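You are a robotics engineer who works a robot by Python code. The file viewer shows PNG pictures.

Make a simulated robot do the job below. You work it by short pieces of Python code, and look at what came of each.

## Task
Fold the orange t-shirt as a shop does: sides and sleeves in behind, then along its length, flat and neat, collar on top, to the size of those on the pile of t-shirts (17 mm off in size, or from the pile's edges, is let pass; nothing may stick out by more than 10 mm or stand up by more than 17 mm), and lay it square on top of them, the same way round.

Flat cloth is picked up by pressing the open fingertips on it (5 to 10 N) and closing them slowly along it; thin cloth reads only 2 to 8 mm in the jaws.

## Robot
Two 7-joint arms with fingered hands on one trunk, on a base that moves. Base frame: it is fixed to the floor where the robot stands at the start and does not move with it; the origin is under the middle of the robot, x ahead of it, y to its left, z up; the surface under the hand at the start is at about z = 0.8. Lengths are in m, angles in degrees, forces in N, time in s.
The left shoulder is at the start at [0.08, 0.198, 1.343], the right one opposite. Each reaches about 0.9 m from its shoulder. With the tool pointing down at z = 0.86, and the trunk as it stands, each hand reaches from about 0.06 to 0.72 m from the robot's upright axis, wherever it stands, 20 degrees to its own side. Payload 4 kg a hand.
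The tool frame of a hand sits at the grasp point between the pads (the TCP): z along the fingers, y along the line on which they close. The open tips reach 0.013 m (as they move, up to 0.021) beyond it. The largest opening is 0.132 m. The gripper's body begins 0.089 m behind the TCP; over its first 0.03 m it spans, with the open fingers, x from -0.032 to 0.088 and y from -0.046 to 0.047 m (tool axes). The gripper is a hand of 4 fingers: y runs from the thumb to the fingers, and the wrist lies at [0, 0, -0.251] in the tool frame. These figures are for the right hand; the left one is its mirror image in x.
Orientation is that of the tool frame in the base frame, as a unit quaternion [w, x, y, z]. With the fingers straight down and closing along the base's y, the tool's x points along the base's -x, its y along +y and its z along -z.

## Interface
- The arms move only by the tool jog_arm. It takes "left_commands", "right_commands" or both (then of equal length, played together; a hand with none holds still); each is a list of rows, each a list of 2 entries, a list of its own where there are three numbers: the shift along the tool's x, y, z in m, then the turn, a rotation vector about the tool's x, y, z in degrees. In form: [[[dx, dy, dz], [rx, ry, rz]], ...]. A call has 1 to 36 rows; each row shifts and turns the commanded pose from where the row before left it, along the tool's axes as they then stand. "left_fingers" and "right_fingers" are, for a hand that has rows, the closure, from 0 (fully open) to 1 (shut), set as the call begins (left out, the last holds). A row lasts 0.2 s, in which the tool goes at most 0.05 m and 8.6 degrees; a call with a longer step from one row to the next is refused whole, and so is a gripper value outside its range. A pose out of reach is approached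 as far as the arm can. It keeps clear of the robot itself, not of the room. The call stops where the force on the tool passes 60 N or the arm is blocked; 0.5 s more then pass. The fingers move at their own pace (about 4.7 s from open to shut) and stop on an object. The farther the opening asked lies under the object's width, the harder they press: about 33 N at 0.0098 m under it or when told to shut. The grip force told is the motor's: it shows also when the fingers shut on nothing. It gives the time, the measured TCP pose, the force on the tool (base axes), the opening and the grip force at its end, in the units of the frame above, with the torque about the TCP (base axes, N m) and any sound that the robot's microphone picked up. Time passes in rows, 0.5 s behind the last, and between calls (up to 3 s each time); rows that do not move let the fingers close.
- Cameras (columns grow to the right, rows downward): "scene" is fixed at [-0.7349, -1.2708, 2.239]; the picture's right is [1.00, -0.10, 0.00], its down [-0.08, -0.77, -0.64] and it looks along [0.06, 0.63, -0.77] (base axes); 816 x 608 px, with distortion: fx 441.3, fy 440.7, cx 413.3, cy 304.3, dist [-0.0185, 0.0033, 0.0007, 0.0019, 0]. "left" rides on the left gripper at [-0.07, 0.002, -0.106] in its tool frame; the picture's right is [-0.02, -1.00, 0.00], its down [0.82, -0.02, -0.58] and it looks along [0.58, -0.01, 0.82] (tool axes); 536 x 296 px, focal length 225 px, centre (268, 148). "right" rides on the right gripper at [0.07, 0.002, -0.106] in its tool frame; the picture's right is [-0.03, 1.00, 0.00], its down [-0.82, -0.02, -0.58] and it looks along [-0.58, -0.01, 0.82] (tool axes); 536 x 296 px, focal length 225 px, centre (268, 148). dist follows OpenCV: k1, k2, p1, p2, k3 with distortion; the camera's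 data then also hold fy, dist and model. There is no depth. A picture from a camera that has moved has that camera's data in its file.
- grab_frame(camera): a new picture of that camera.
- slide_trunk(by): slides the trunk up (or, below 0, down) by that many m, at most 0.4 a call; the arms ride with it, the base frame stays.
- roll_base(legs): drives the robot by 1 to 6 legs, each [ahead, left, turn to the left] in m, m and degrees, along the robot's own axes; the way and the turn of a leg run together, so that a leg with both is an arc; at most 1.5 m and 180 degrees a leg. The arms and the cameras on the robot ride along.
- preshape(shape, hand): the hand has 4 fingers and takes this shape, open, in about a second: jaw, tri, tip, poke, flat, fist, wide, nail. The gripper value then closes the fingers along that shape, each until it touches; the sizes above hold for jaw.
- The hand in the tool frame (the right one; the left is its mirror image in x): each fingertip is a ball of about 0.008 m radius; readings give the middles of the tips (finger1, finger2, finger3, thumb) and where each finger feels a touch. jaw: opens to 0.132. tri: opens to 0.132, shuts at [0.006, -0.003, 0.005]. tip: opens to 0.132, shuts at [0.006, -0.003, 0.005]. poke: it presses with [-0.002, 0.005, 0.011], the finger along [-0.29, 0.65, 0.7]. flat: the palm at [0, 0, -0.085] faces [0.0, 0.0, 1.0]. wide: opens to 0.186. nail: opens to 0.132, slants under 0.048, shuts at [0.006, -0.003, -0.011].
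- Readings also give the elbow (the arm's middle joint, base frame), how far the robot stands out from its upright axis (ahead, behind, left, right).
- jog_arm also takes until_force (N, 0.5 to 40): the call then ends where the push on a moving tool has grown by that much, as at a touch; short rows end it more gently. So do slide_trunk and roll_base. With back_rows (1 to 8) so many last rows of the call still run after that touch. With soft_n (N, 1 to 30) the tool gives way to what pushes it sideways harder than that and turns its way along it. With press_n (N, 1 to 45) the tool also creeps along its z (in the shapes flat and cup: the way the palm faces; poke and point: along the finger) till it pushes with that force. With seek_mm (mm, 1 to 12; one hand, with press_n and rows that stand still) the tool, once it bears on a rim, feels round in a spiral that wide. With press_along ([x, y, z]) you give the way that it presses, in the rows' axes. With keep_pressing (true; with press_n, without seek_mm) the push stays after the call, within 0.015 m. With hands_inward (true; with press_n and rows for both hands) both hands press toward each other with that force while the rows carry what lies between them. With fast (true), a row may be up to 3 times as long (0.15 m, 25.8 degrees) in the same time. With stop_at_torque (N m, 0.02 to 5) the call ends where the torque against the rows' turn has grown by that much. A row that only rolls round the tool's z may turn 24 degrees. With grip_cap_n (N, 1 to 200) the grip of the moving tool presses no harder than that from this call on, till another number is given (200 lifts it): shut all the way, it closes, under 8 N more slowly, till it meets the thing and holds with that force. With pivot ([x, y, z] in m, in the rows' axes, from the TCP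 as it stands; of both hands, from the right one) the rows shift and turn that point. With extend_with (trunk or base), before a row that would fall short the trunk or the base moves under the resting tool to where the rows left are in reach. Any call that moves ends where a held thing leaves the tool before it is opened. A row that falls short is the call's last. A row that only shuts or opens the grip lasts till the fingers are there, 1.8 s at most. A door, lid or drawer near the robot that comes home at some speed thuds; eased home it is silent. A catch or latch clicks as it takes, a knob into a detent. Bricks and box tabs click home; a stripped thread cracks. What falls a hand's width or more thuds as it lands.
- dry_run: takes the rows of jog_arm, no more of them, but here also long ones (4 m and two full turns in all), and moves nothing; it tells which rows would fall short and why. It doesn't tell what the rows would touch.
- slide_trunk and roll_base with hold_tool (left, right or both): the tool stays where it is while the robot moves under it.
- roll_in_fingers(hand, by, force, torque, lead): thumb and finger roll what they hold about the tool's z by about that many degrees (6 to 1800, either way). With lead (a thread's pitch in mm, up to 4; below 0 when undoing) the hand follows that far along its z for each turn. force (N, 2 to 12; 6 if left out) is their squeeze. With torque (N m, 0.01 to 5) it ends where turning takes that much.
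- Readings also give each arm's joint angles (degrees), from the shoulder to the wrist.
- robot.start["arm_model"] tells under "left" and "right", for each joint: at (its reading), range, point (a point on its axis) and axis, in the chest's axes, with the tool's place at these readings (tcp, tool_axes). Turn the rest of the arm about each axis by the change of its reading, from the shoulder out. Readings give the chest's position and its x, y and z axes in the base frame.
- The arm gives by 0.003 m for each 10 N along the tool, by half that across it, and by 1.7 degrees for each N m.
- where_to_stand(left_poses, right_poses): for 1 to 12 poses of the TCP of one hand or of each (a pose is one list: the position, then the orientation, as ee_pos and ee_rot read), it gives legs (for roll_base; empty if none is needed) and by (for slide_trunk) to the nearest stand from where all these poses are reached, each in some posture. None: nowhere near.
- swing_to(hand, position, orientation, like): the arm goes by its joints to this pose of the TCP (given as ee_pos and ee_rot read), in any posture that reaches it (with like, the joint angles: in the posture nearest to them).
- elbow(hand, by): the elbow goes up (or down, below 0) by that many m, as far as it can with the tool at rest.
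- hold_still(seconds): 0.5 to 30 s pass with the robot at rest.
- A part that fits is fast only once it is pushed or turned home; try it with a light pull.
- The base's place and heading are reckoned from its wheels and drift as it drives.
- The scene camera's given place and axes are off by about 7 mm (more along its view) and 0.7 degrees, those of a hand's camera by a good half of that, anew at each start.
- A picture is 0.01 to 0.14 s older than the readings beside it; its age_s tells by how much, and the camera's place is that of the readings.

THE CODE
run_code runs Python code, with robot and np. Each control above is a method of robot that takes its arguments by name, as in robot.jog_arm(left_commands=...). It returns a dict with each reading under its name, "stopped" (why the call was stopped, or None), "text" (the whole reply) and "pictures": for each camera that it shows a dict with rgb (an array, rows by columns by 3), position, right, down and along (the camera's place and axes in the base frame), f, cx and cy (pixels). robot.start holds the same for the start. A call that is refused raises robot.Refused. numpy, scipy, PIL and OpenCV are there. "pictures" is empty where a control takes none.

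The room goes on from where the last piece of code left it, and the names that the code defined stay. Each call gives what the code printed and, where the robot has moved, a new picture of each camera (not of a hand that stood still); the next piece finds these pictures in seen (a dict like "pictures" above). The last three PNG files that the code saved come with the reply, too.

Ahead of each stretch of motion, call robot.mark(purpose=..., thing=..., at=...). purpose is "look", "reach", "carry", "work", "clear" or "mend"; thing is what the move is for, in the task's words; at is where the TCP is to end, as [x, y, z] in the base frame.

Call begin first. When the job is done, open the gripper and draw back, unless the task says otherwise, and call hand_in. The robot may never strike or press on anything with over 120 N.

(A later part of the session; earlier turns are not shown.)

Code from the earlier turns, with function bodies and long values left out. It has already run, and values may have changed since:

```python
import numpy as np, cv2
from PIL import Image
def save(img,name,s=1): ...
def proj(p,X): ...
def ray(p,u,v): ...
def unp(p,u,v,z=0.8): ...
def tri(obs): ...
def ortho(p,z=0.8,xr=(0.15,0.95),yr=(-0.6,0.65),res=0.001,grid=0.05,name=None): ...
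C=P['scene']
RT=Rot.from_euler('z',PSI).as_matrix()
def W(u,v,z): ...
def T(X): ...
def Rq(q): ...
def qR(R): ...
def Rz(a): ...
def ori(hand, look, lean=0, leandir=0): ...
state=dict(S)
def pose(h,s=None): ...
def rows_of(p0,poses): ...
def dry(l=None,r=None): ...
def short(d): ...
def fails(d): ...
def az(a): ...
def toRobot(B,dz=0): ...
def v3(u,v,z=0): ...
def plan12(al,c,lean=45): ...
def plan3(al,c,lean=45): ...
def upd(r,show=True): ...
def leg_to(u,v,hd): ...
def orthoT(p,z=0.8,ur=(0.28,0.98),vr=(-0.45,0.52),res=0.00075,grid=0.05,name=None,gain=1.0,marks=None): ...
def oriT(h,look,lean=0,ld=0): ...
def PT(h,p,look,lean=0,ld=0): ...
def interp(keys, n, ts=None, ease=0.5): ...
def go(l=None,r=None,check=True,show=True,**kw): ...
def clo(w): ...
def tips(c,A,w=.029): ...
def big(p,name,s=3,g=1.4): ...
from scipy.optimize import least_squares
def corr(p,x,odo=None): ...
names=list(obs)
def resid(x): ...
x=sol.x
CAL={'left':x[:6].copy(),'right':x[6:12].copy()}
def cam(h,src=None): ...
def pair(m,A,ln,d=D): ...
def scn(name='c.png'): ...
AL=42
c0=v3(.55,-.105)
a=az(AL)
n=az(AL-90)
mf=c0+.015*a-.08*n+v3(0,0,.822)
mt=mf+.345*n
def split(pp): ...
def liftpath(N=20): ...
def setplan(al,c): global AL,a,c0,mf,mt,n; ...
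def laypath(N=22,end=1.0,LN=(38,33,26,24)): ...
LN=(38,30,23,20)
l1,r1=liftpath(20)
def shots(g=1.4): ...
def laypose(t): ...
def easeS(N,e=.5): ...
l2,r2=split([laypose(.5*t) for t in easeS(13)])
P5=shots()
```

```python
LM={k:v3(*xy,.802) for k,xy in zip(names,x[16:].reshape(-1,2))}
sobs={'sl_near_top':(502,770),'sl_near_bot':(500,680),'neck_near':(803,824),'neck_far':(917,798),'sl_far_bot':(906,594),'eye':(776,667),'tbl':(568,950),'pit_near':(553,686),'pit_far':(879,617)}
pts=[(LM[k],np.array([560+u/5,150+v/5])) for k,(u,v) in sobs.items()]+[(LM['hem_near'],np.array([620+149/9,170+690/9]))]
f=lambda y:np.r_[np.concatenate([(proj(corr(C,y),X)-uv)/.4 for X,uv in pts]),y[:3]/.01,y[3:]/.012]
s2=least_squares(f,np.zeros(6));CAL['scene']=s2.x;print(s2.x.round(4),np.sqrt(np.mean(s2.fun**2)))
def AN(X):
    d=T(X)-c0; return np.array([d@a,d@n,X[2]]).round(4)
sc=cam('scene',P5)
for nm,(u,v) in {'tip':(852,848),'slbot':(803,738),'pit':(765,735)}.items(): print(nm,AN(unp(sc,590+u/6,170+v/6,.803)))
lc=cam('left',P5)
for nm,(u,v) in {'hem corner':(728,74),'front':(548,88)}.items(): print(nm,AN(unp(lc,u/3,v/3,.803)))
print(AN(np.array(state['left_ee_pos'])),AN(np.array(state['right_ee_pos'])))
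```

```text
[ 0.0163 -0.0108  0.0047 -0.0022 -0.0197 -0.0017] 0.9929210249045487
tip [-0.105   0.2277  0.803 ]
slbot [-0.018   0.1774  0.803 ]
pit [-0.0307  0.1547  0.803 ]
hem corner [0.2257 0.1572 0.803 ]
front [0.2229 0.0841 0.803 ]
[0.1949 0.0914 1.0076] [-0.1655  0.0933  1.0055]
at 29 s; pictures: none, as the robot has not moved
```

```python
def AP(s,l,z): return c0+s*a+l*n+v3(0,0,z)
A2=38.
l3=interp([pose('left'),PT('left',AP(.195,-.100,.826),A2+180,19,A2+90)],14)
r3=interp([pose('right'),PT('right',AP(-.166,-.113,.826),A2,19,A2+90)],14)
robot.mark(purpose='work',thing='orange t-shirt',at=r3[-1][0].tolist())
res=go(l3,r3)
P6=shots()
```

```text
t 33.9 stopped: None base [0.1992, 0.1512, -22.2] trunk [-0.703, 0.137]
  left uvz [0.6409 0.094  0.8259] F [-2.5, -0.2, 2.0] w 0.0 grip 33.0 J [7.1, -37.0, 31.9, 116.5, 149.8, 115.6, -64.4]
  right uvz [ 0.354  -0.1283  0.8263] F [-0.4, -0.3, 0.1] w 0.0 grip 33.0 J [-45.0, -57.2, 30.4, 129.2, 124.1, 115.6, 24.6]
at 34 s; pictures: scene, right, left, a.png, b.png, c.png
```

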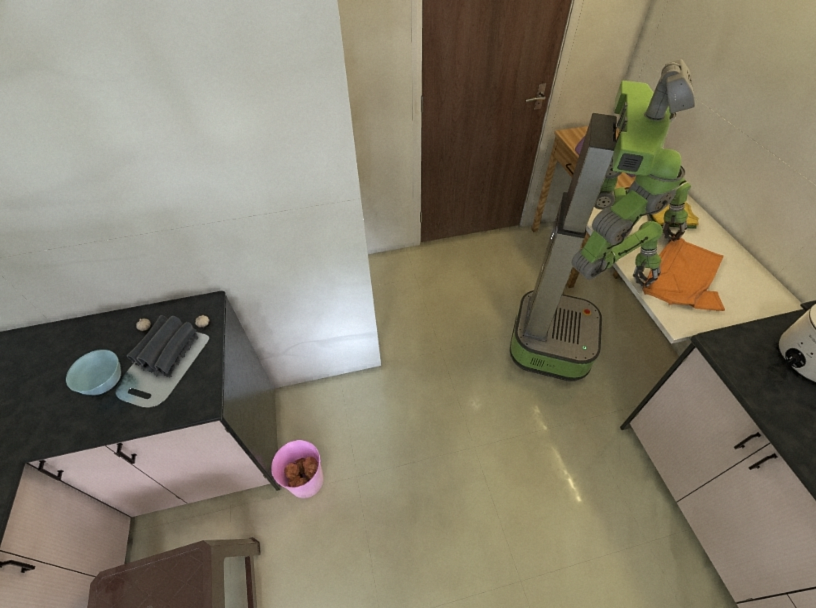

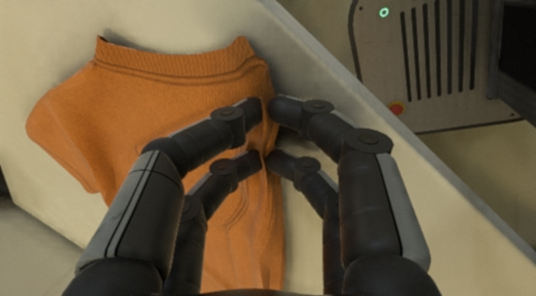

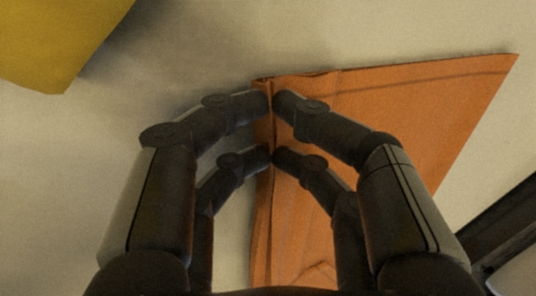

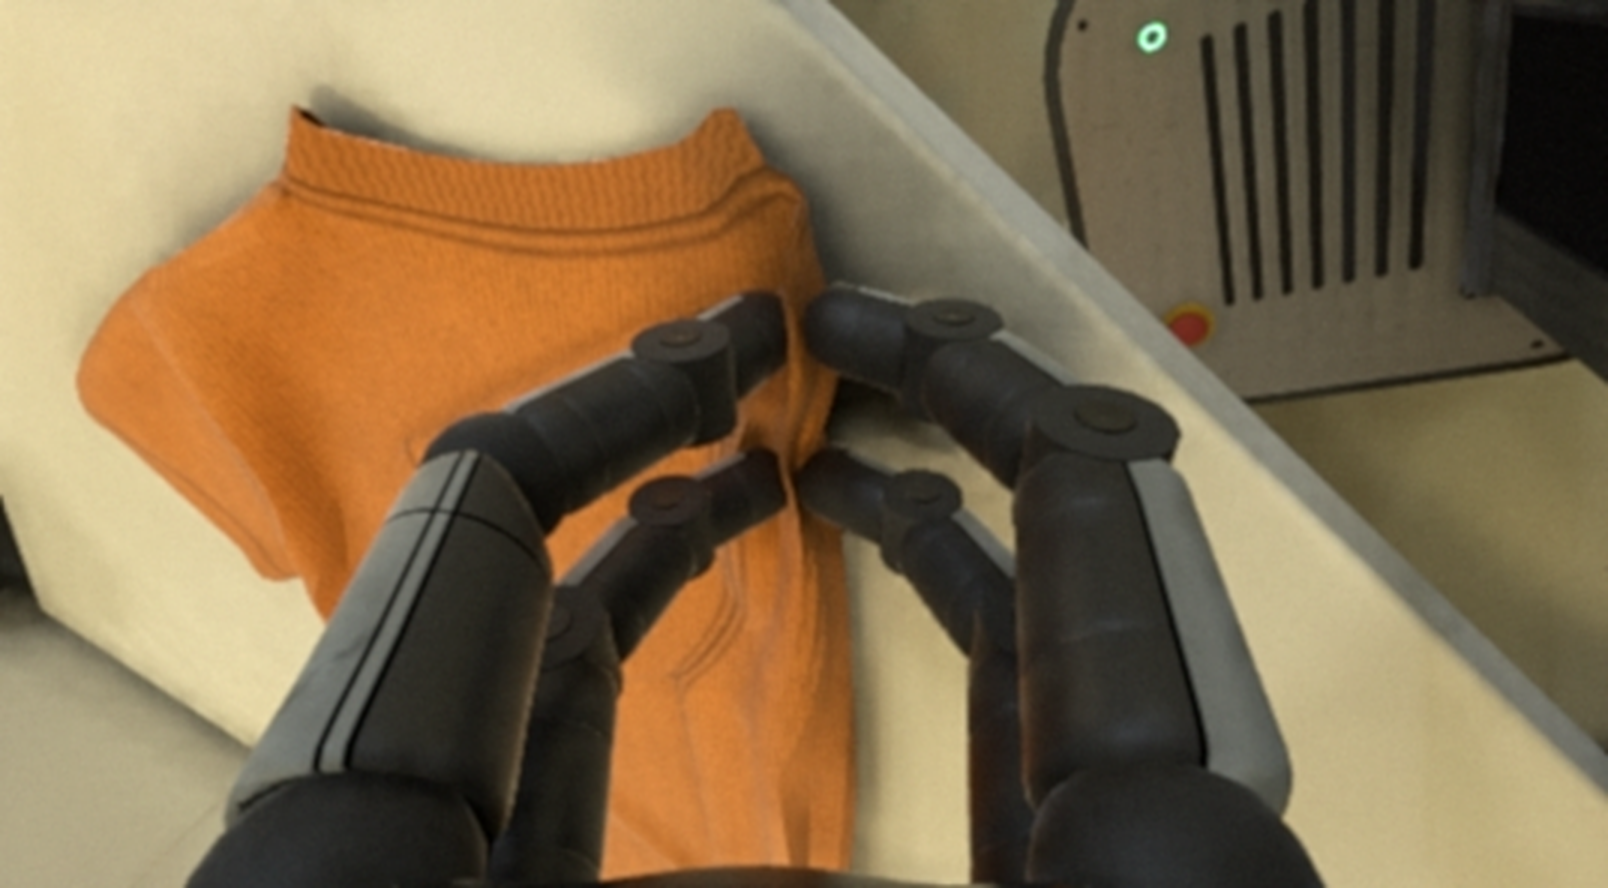

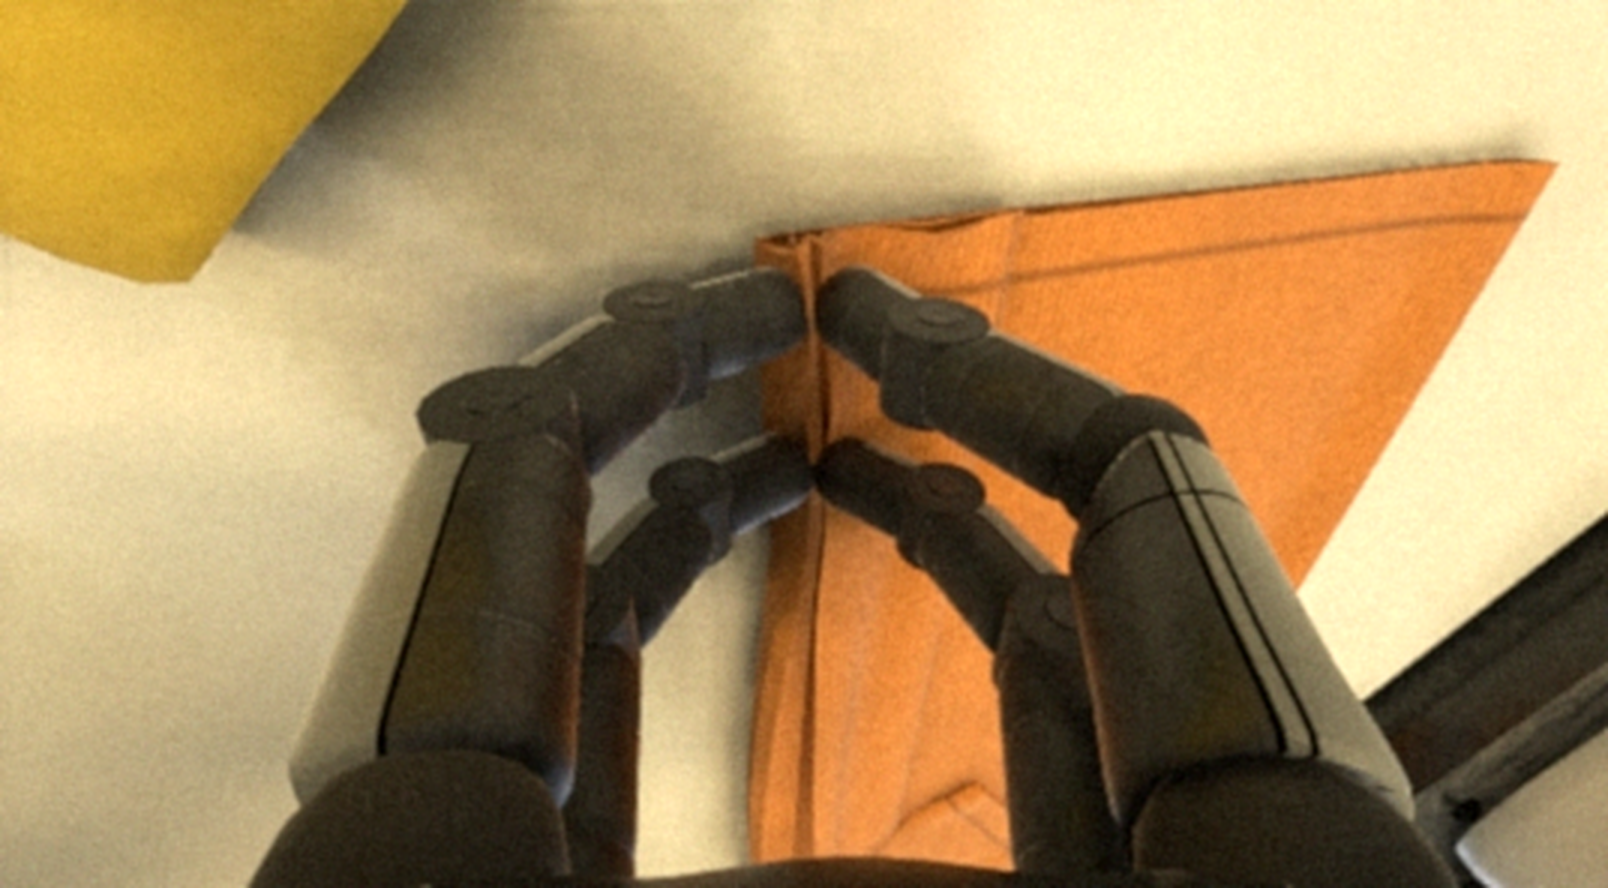

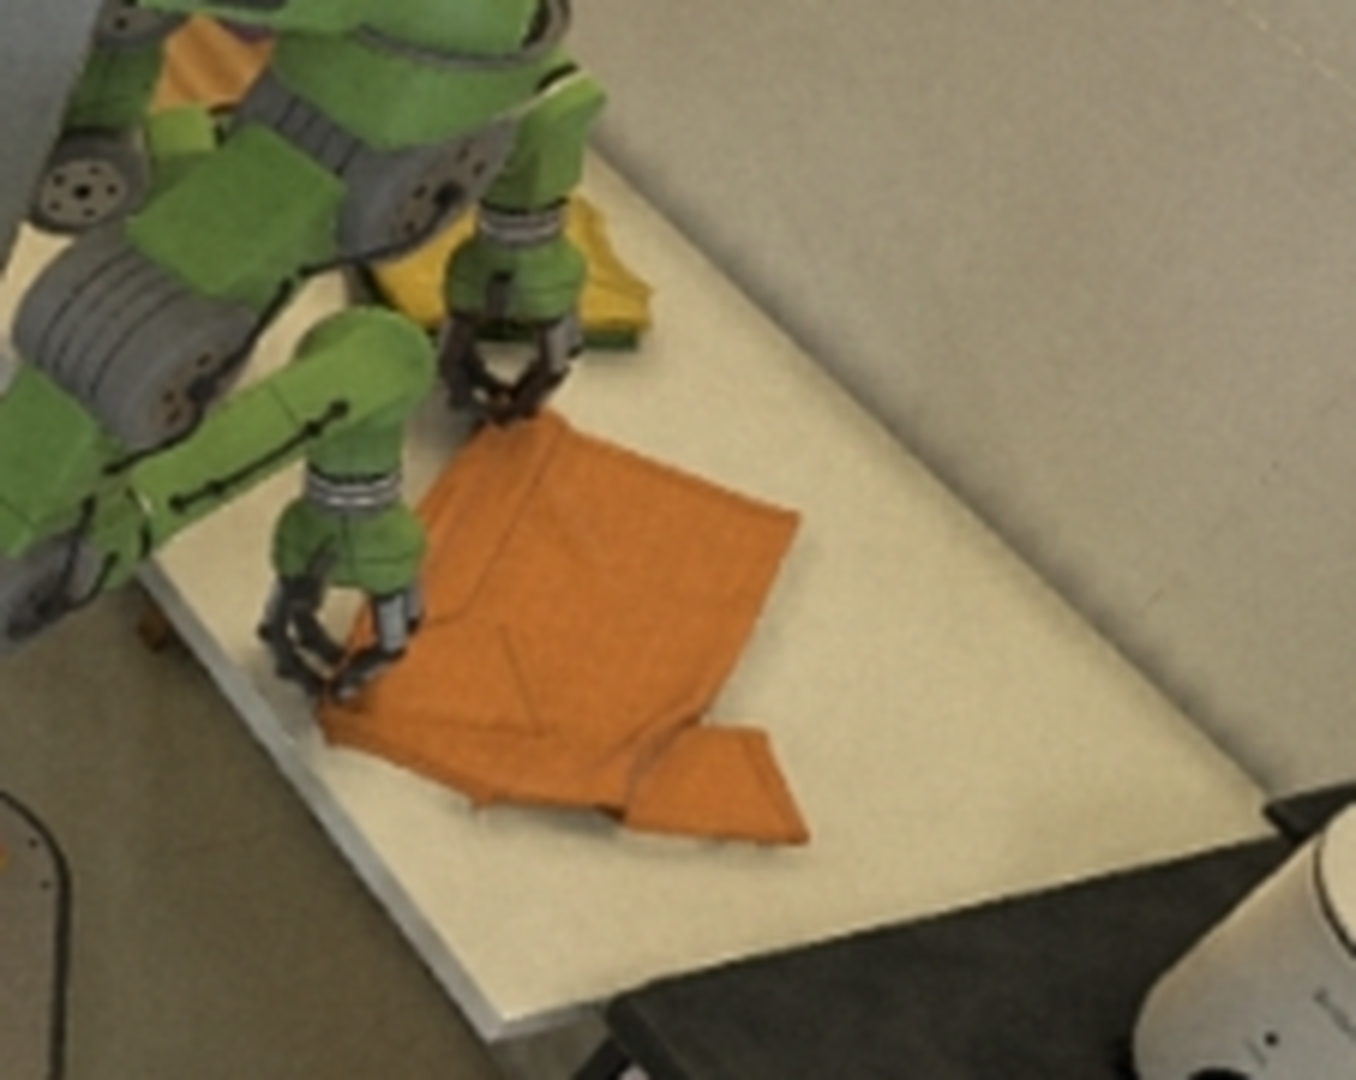

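```python
def orthoF(p,o,ang,z=.803,sr=(-.28,.28),lr=(-.16,.30),res=.0007,grid=.05,gain=1.3,marks=None,name=None):
    # picture: up = +l (ang-90), left = +s (ang); o in table coords
    A=az(ang);N=az(ang-90)
    ls=np.arange(lr[1],lr[0],-res);ss=np.arange(sr[1],sr[0],-res)
    LL,SS=np.meshgrid(ls,ss,indexing='ij')
    X=(v3(o[0],o[1],z)+SS[...,None]*A+LL[...,None]*N)@RT.T
    uv=proj(p,X).astype(np.float32)
    im=cv2.remap(p['rgb'],uv[...,0]-.5,uv[...,1]-.5,cv2.INTER_CUBIC)
    im=np.ascontiguousarray(np.clip(im*float(gain),0,255).astype(np.uint8));ov=im.copy()
    if grid:
        for q in np.arange(np.ceil(lr[0]/grid)*grid,lr[1],grid):
            r=int(round((lr[1]-q)/res));cv2.line(ov,(0,r),(im.shape[1],r),(0,255,255),1)
            for w in(im,ov):cv2.putText(w,'%.2f'%q,(2,r-2),0,.45,(0,0,255),1)
        for q in np.arange(np.ceil(sr[0]/grid)*grid,sr[1],grid):
            c=int(round((sr[1]-q)/res));cv2.line(ov,(c,0),(c,im.shape[0]),(0,255,255),1)
            for w in(im,ov):cv2.putText(w,'%.2f'%q,(c+2,12),0,.45,(0,0,255),1)
    im=cv2.addWeighted(im,.8,ov,.2,0)
    for poly in(marks or []):
        pts=np.array([[(sr[1]-q[0])/res,(lr[1]-q[1])/res] for q in poly]).round().astype(np.int32)
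        if len(pts)==1: cv2.circle(im,tuple(int(x) for x in pts[0]),4,(255,0,255),1)
        else: cv2.polylines(im,[pts],True,(255,0,255),1)
    if name: Image.fromarray(im).save(name)
    return im
def scene_avg(k=6):
    ps=[robot.grab_frame(camera='scene')['pictures']['scene'] for _ in range(k)]
    p=dict(ps[0]);p['rgb']=np.mean([q['rgb'] for q in ps],0).astype(np.uint8);return corr(p,CAL['scene'])
orthoF(scene_avg(),c0,AL,name='a.png',res=.0005)
Image.fromarray(np.hstack([orthoF(cam('left',P6),c0,AL),orthoF(cam('right',P6),c0,AL)])).save('b.png')
```

```text
at 34 s; pictures: a.png, b.png
```

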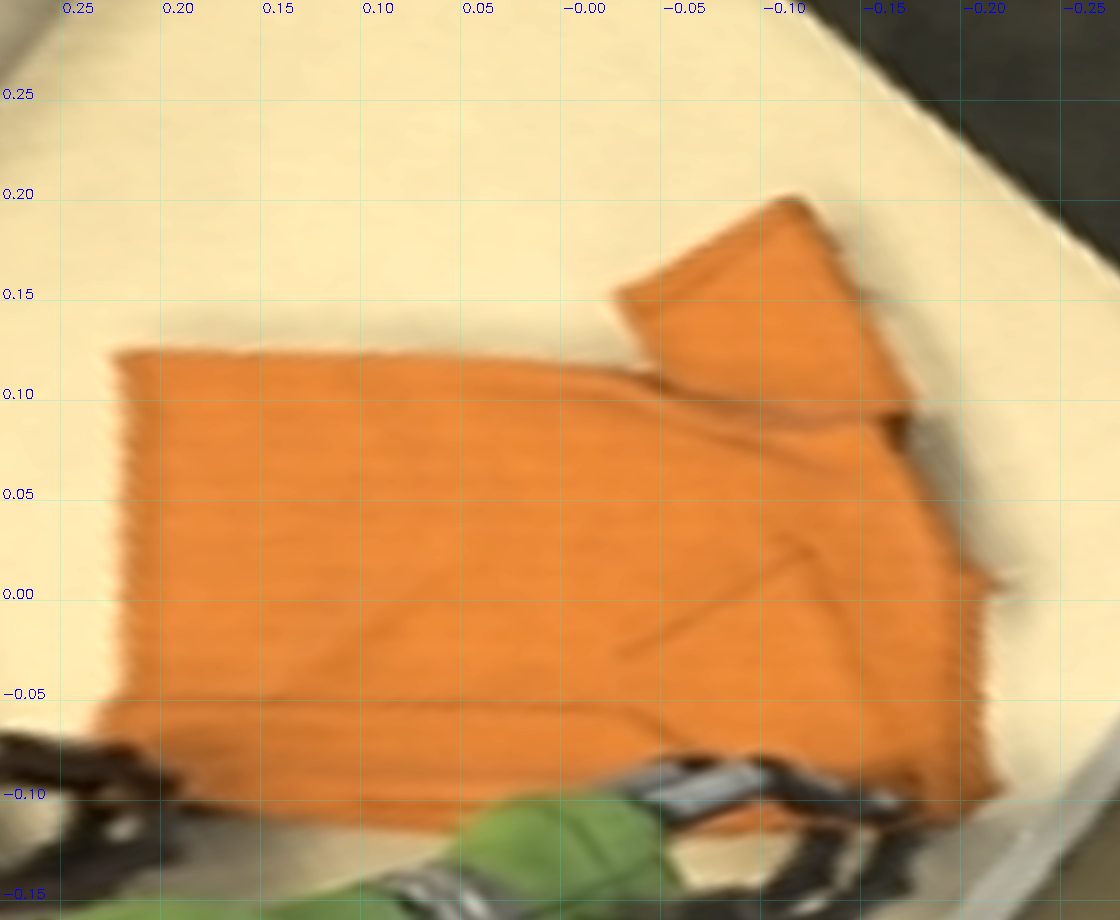

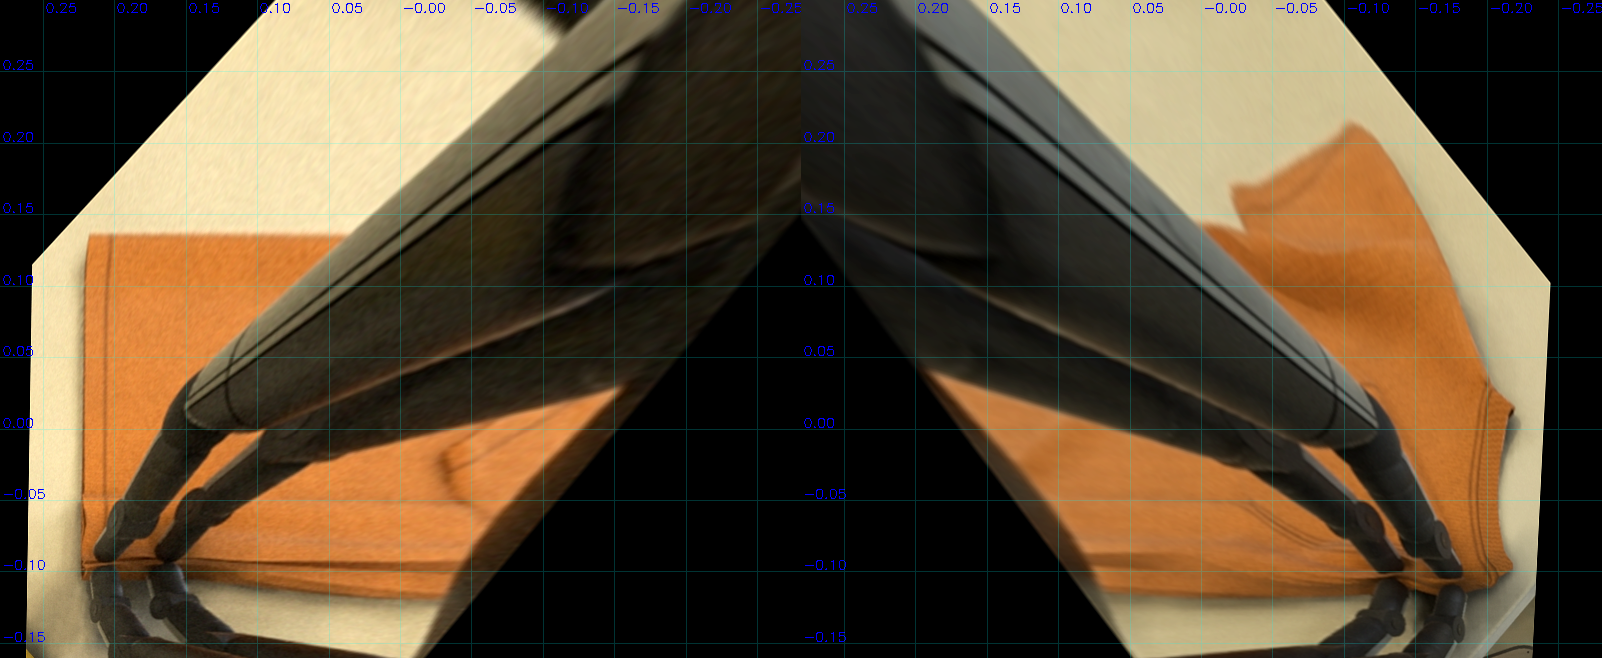

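```python
l=interp([pose('left'),PT('left',AP(.195,-.106,.829),A2+180,19,A2+90)],7)
r=interp([pose('right'),PT('right',AP(-.166,-.119,.829),A2,19,A2+90)],7)
robot.mark(purpose='clear',thing='orange t-shirt',at=r[-1][0].tolist())
res=go(l,r,left_fingers=clo(.042),right_fingers=clo(.042))
P7=shots(1.2)
```

```text
t 36.7 stopped: None base [0.1992, 0.1512, -22.2] trunk [-0.703, 0.137]
  left uvz [0.6361 0.0981 0.8287] F [-1.8, 0.1, 1.8] w 0.0432 grip 0.1 J [8.2, -36.4, 29.1, 119.6, 149.8, 117.1, -65.9]
  right uvz [ 0.3522 -0.1237  0.8286] F [0.0, 0.0, 0.0] w 0.0437 grip 0.0 J [-47.3, -56.2, 28.9, 130.6, 122.5, 117.9, 25.3]
at 37 s; pictures: scene, right, left, a.png, b.png, c.png
```

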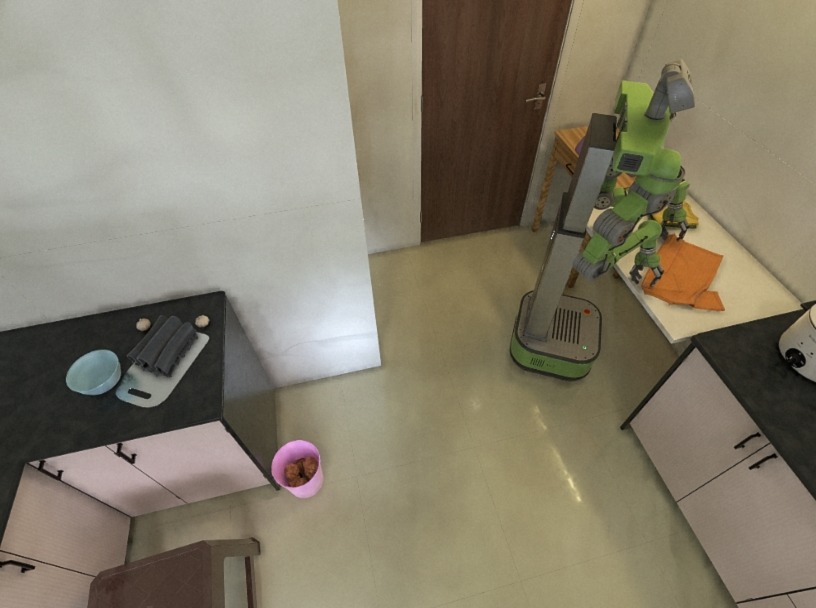

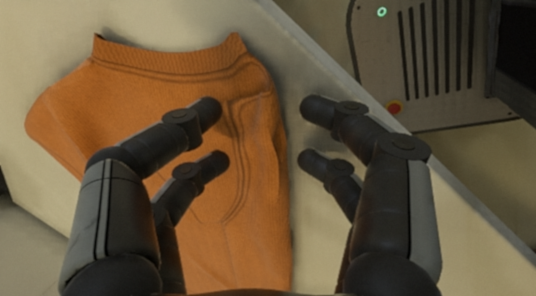

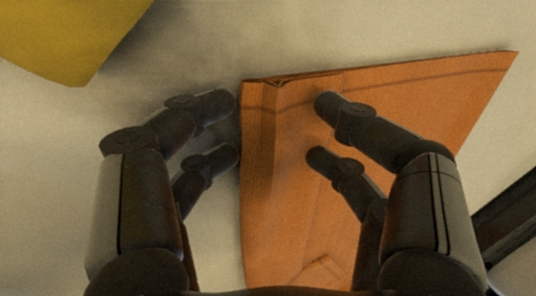

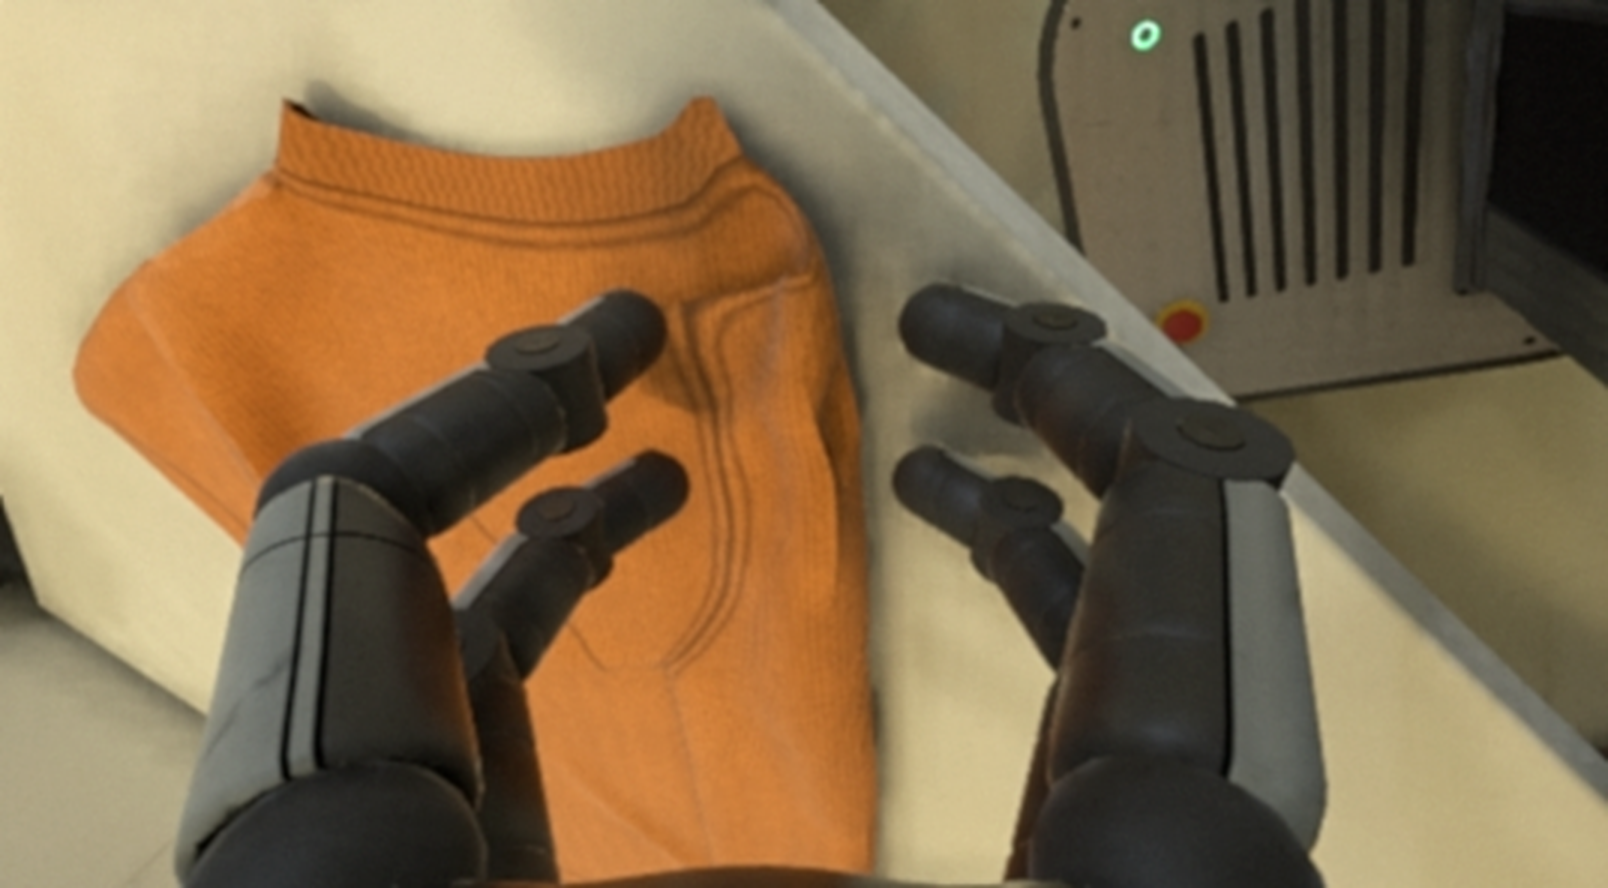

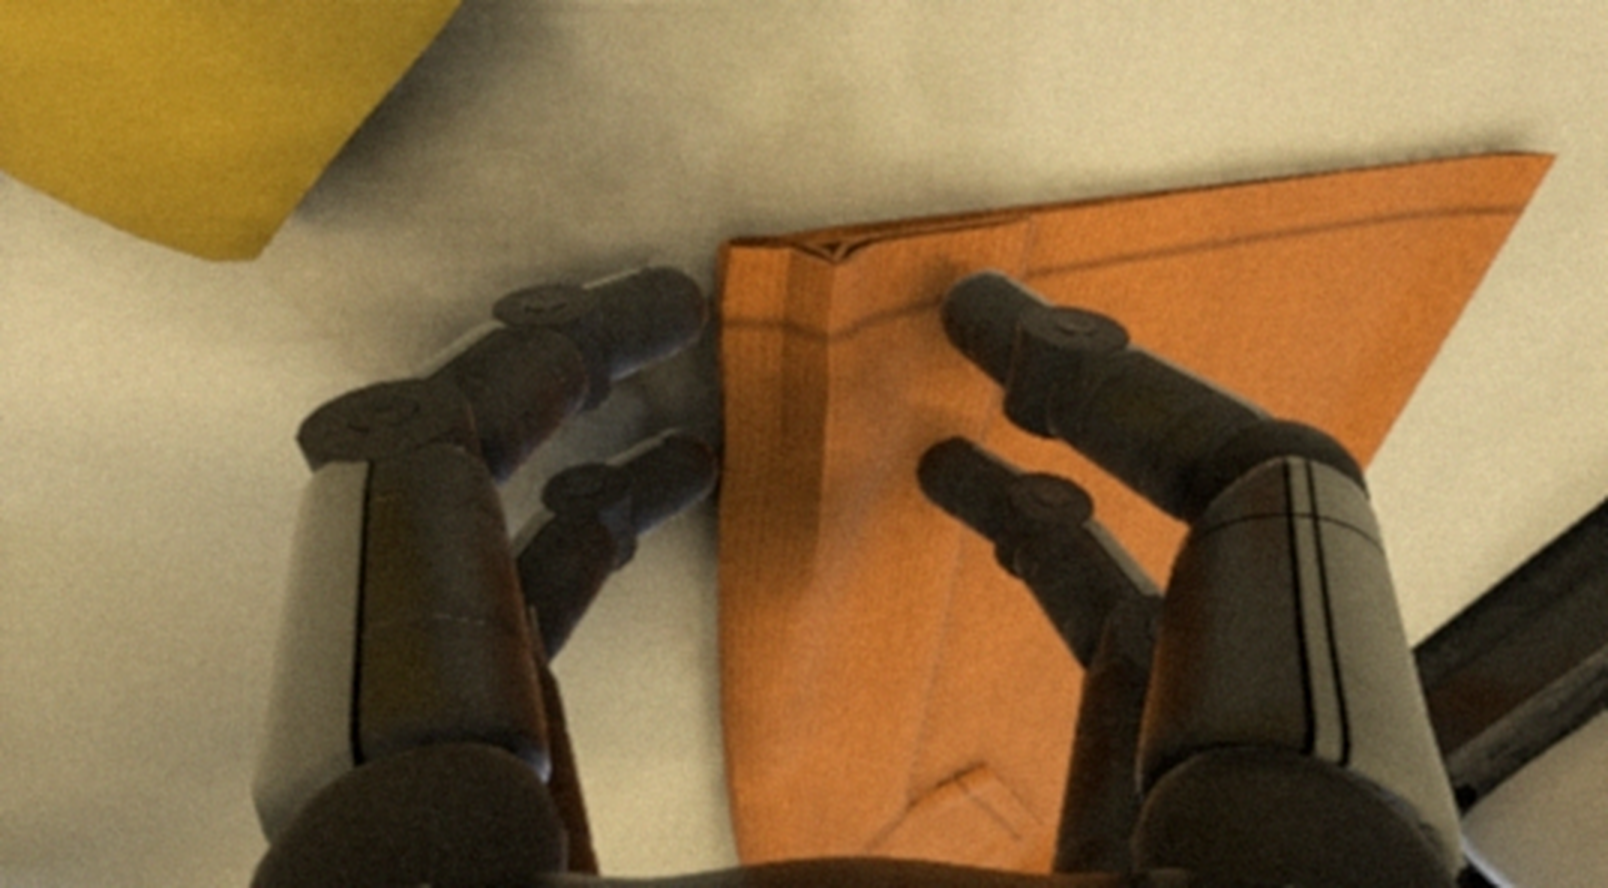

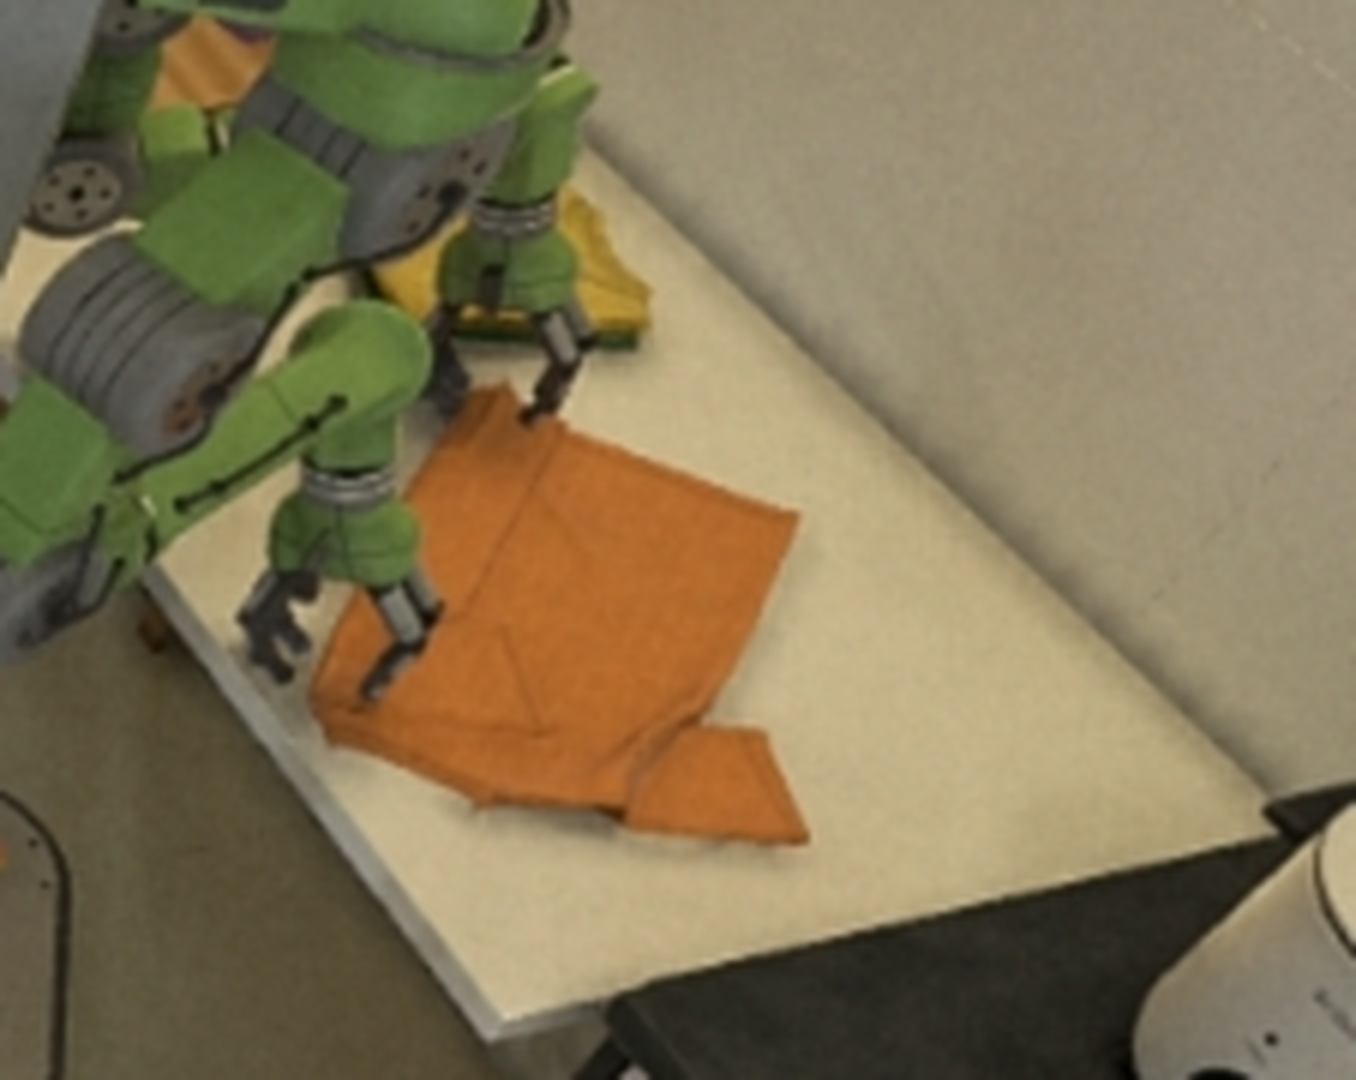

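```python
l=interp([pose('left'),PT('left',AP(.195,-.095,.875),A2+180,16,A2+90),PT('left',AP(.195,.0,.925),AL+180,8,AL+90),PT('left',AP(.195,.105,.92),AL+180)],11,ts=[0,.25,.62,1])
r=interp([pose('right'),PT('right',AP(-.164,-.108,.875),A2,16,A2+90),PT('right',AP(-.135,.02,.925),AL,8,AL+90),PT('right',AP(-.10,.16,.92),AL)],11,ts=[0,.25,.62,1])
robot.mark(purpose='reach',thing='orange t-shirt',at=(RT@AP(-.10,.16,.816)).tolist())
res=go(l,r,left_fingers=clo(.034),right_fingers=clo(.034))
def survey(o=None,ang=None,**kw):
    o=c0 if o is None else o; ang=AL if ang is None else ang
    Q={h:corr(robot.grab_frame(camera=h)['pictures'][h],CAL[h]) for h in('left','right')};Q['scene']=scene_avg()
    g=kw.pop('gain',1.2)
    for h,nm in(('scene','a.png'),('left','b.png'),('right','c.png')): orthoF(Q[h],o,ang,name=nm,res=.0005,gain=g,**kw)
    return Q
Q8=survey()
```

```text
Traceback (most recent call last):
  File "code28", line 5, in <module>
    res=go(l,r,left_fingers=clo(.034),right_fingers=clo(.034))
  File "code12", line 20, in go
    assert m[0]<=0.05 and m[1]<=8.6,(k,m)
           ^^^^^^^^^^^^^^^^^^^^^^^^
AssertionError: ('right_commands', array([0.05356219, 2.59881332]))
at 37 s; pictures: none, as the robot has not moved
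```

```python
l=interp([pose('left'),PT('left',AP(.195,-.095,.875),A2+180,16,A2+90),PT('left',AP(.195,.0,.925),AL+180,8,AL+90),PT('left',AP(.195,.105,.92),AL+180)],13,ts=[0,.25,.62,1])
r=interp([pose('right'),PT('right',AP(-.164,-.108,.875),A2,16,A2+90),PT('right',AP(-.135,.02,.925),AL,8,AL+90),PT('right',AP(-.10,.16,.92),AL)],13,ts=[0,.25,.62,1])
res=go(l,r,left_fingers=clo(.034),right_fingers=clo(.034))
def survey(o=None,ang=None,**kw):
    o=c0 if o is None else o; ang=AL if ang is None else ang
    Q={h:corr(robot.grab_frame(camera=h)['pictures'][h],CAL[h]) for h in('left','right')};Q['scene']=scene_avg()
    g=kw.pop('gain',1.2)
    for h,nm in(('scene','a.png'),('left','b.png'),('right','c.png')): orthoF(Q[h],o,ang,name=nm,res=.0005,gain=g,**kw)
    return Q
Q8=survey()
```

```text
t 39.9 stopped: None base [0.1992, 0.1512, -22.2] trunk [-0.703, 0.137]
  left uvz [ 0.7718 -0.0638  0.92  ] F [0.8, -1.5, 2.1] w 0.0338 grip 0.0 J [-7.7, 13.6, 42.6, 59.9, 112.1, 157.5, -79.6]
  right uvz [ 0.5807 -0.2961  0.9194] F [0.4, -0.2, 0.1] w 0.033 grip 0.0 J [-4.0, -3.6, 62.0, 57.3, 113.3, 155.6, -43.8]
at 40 s; pictures: scene, right, left, a.png, b.png, c.png
```

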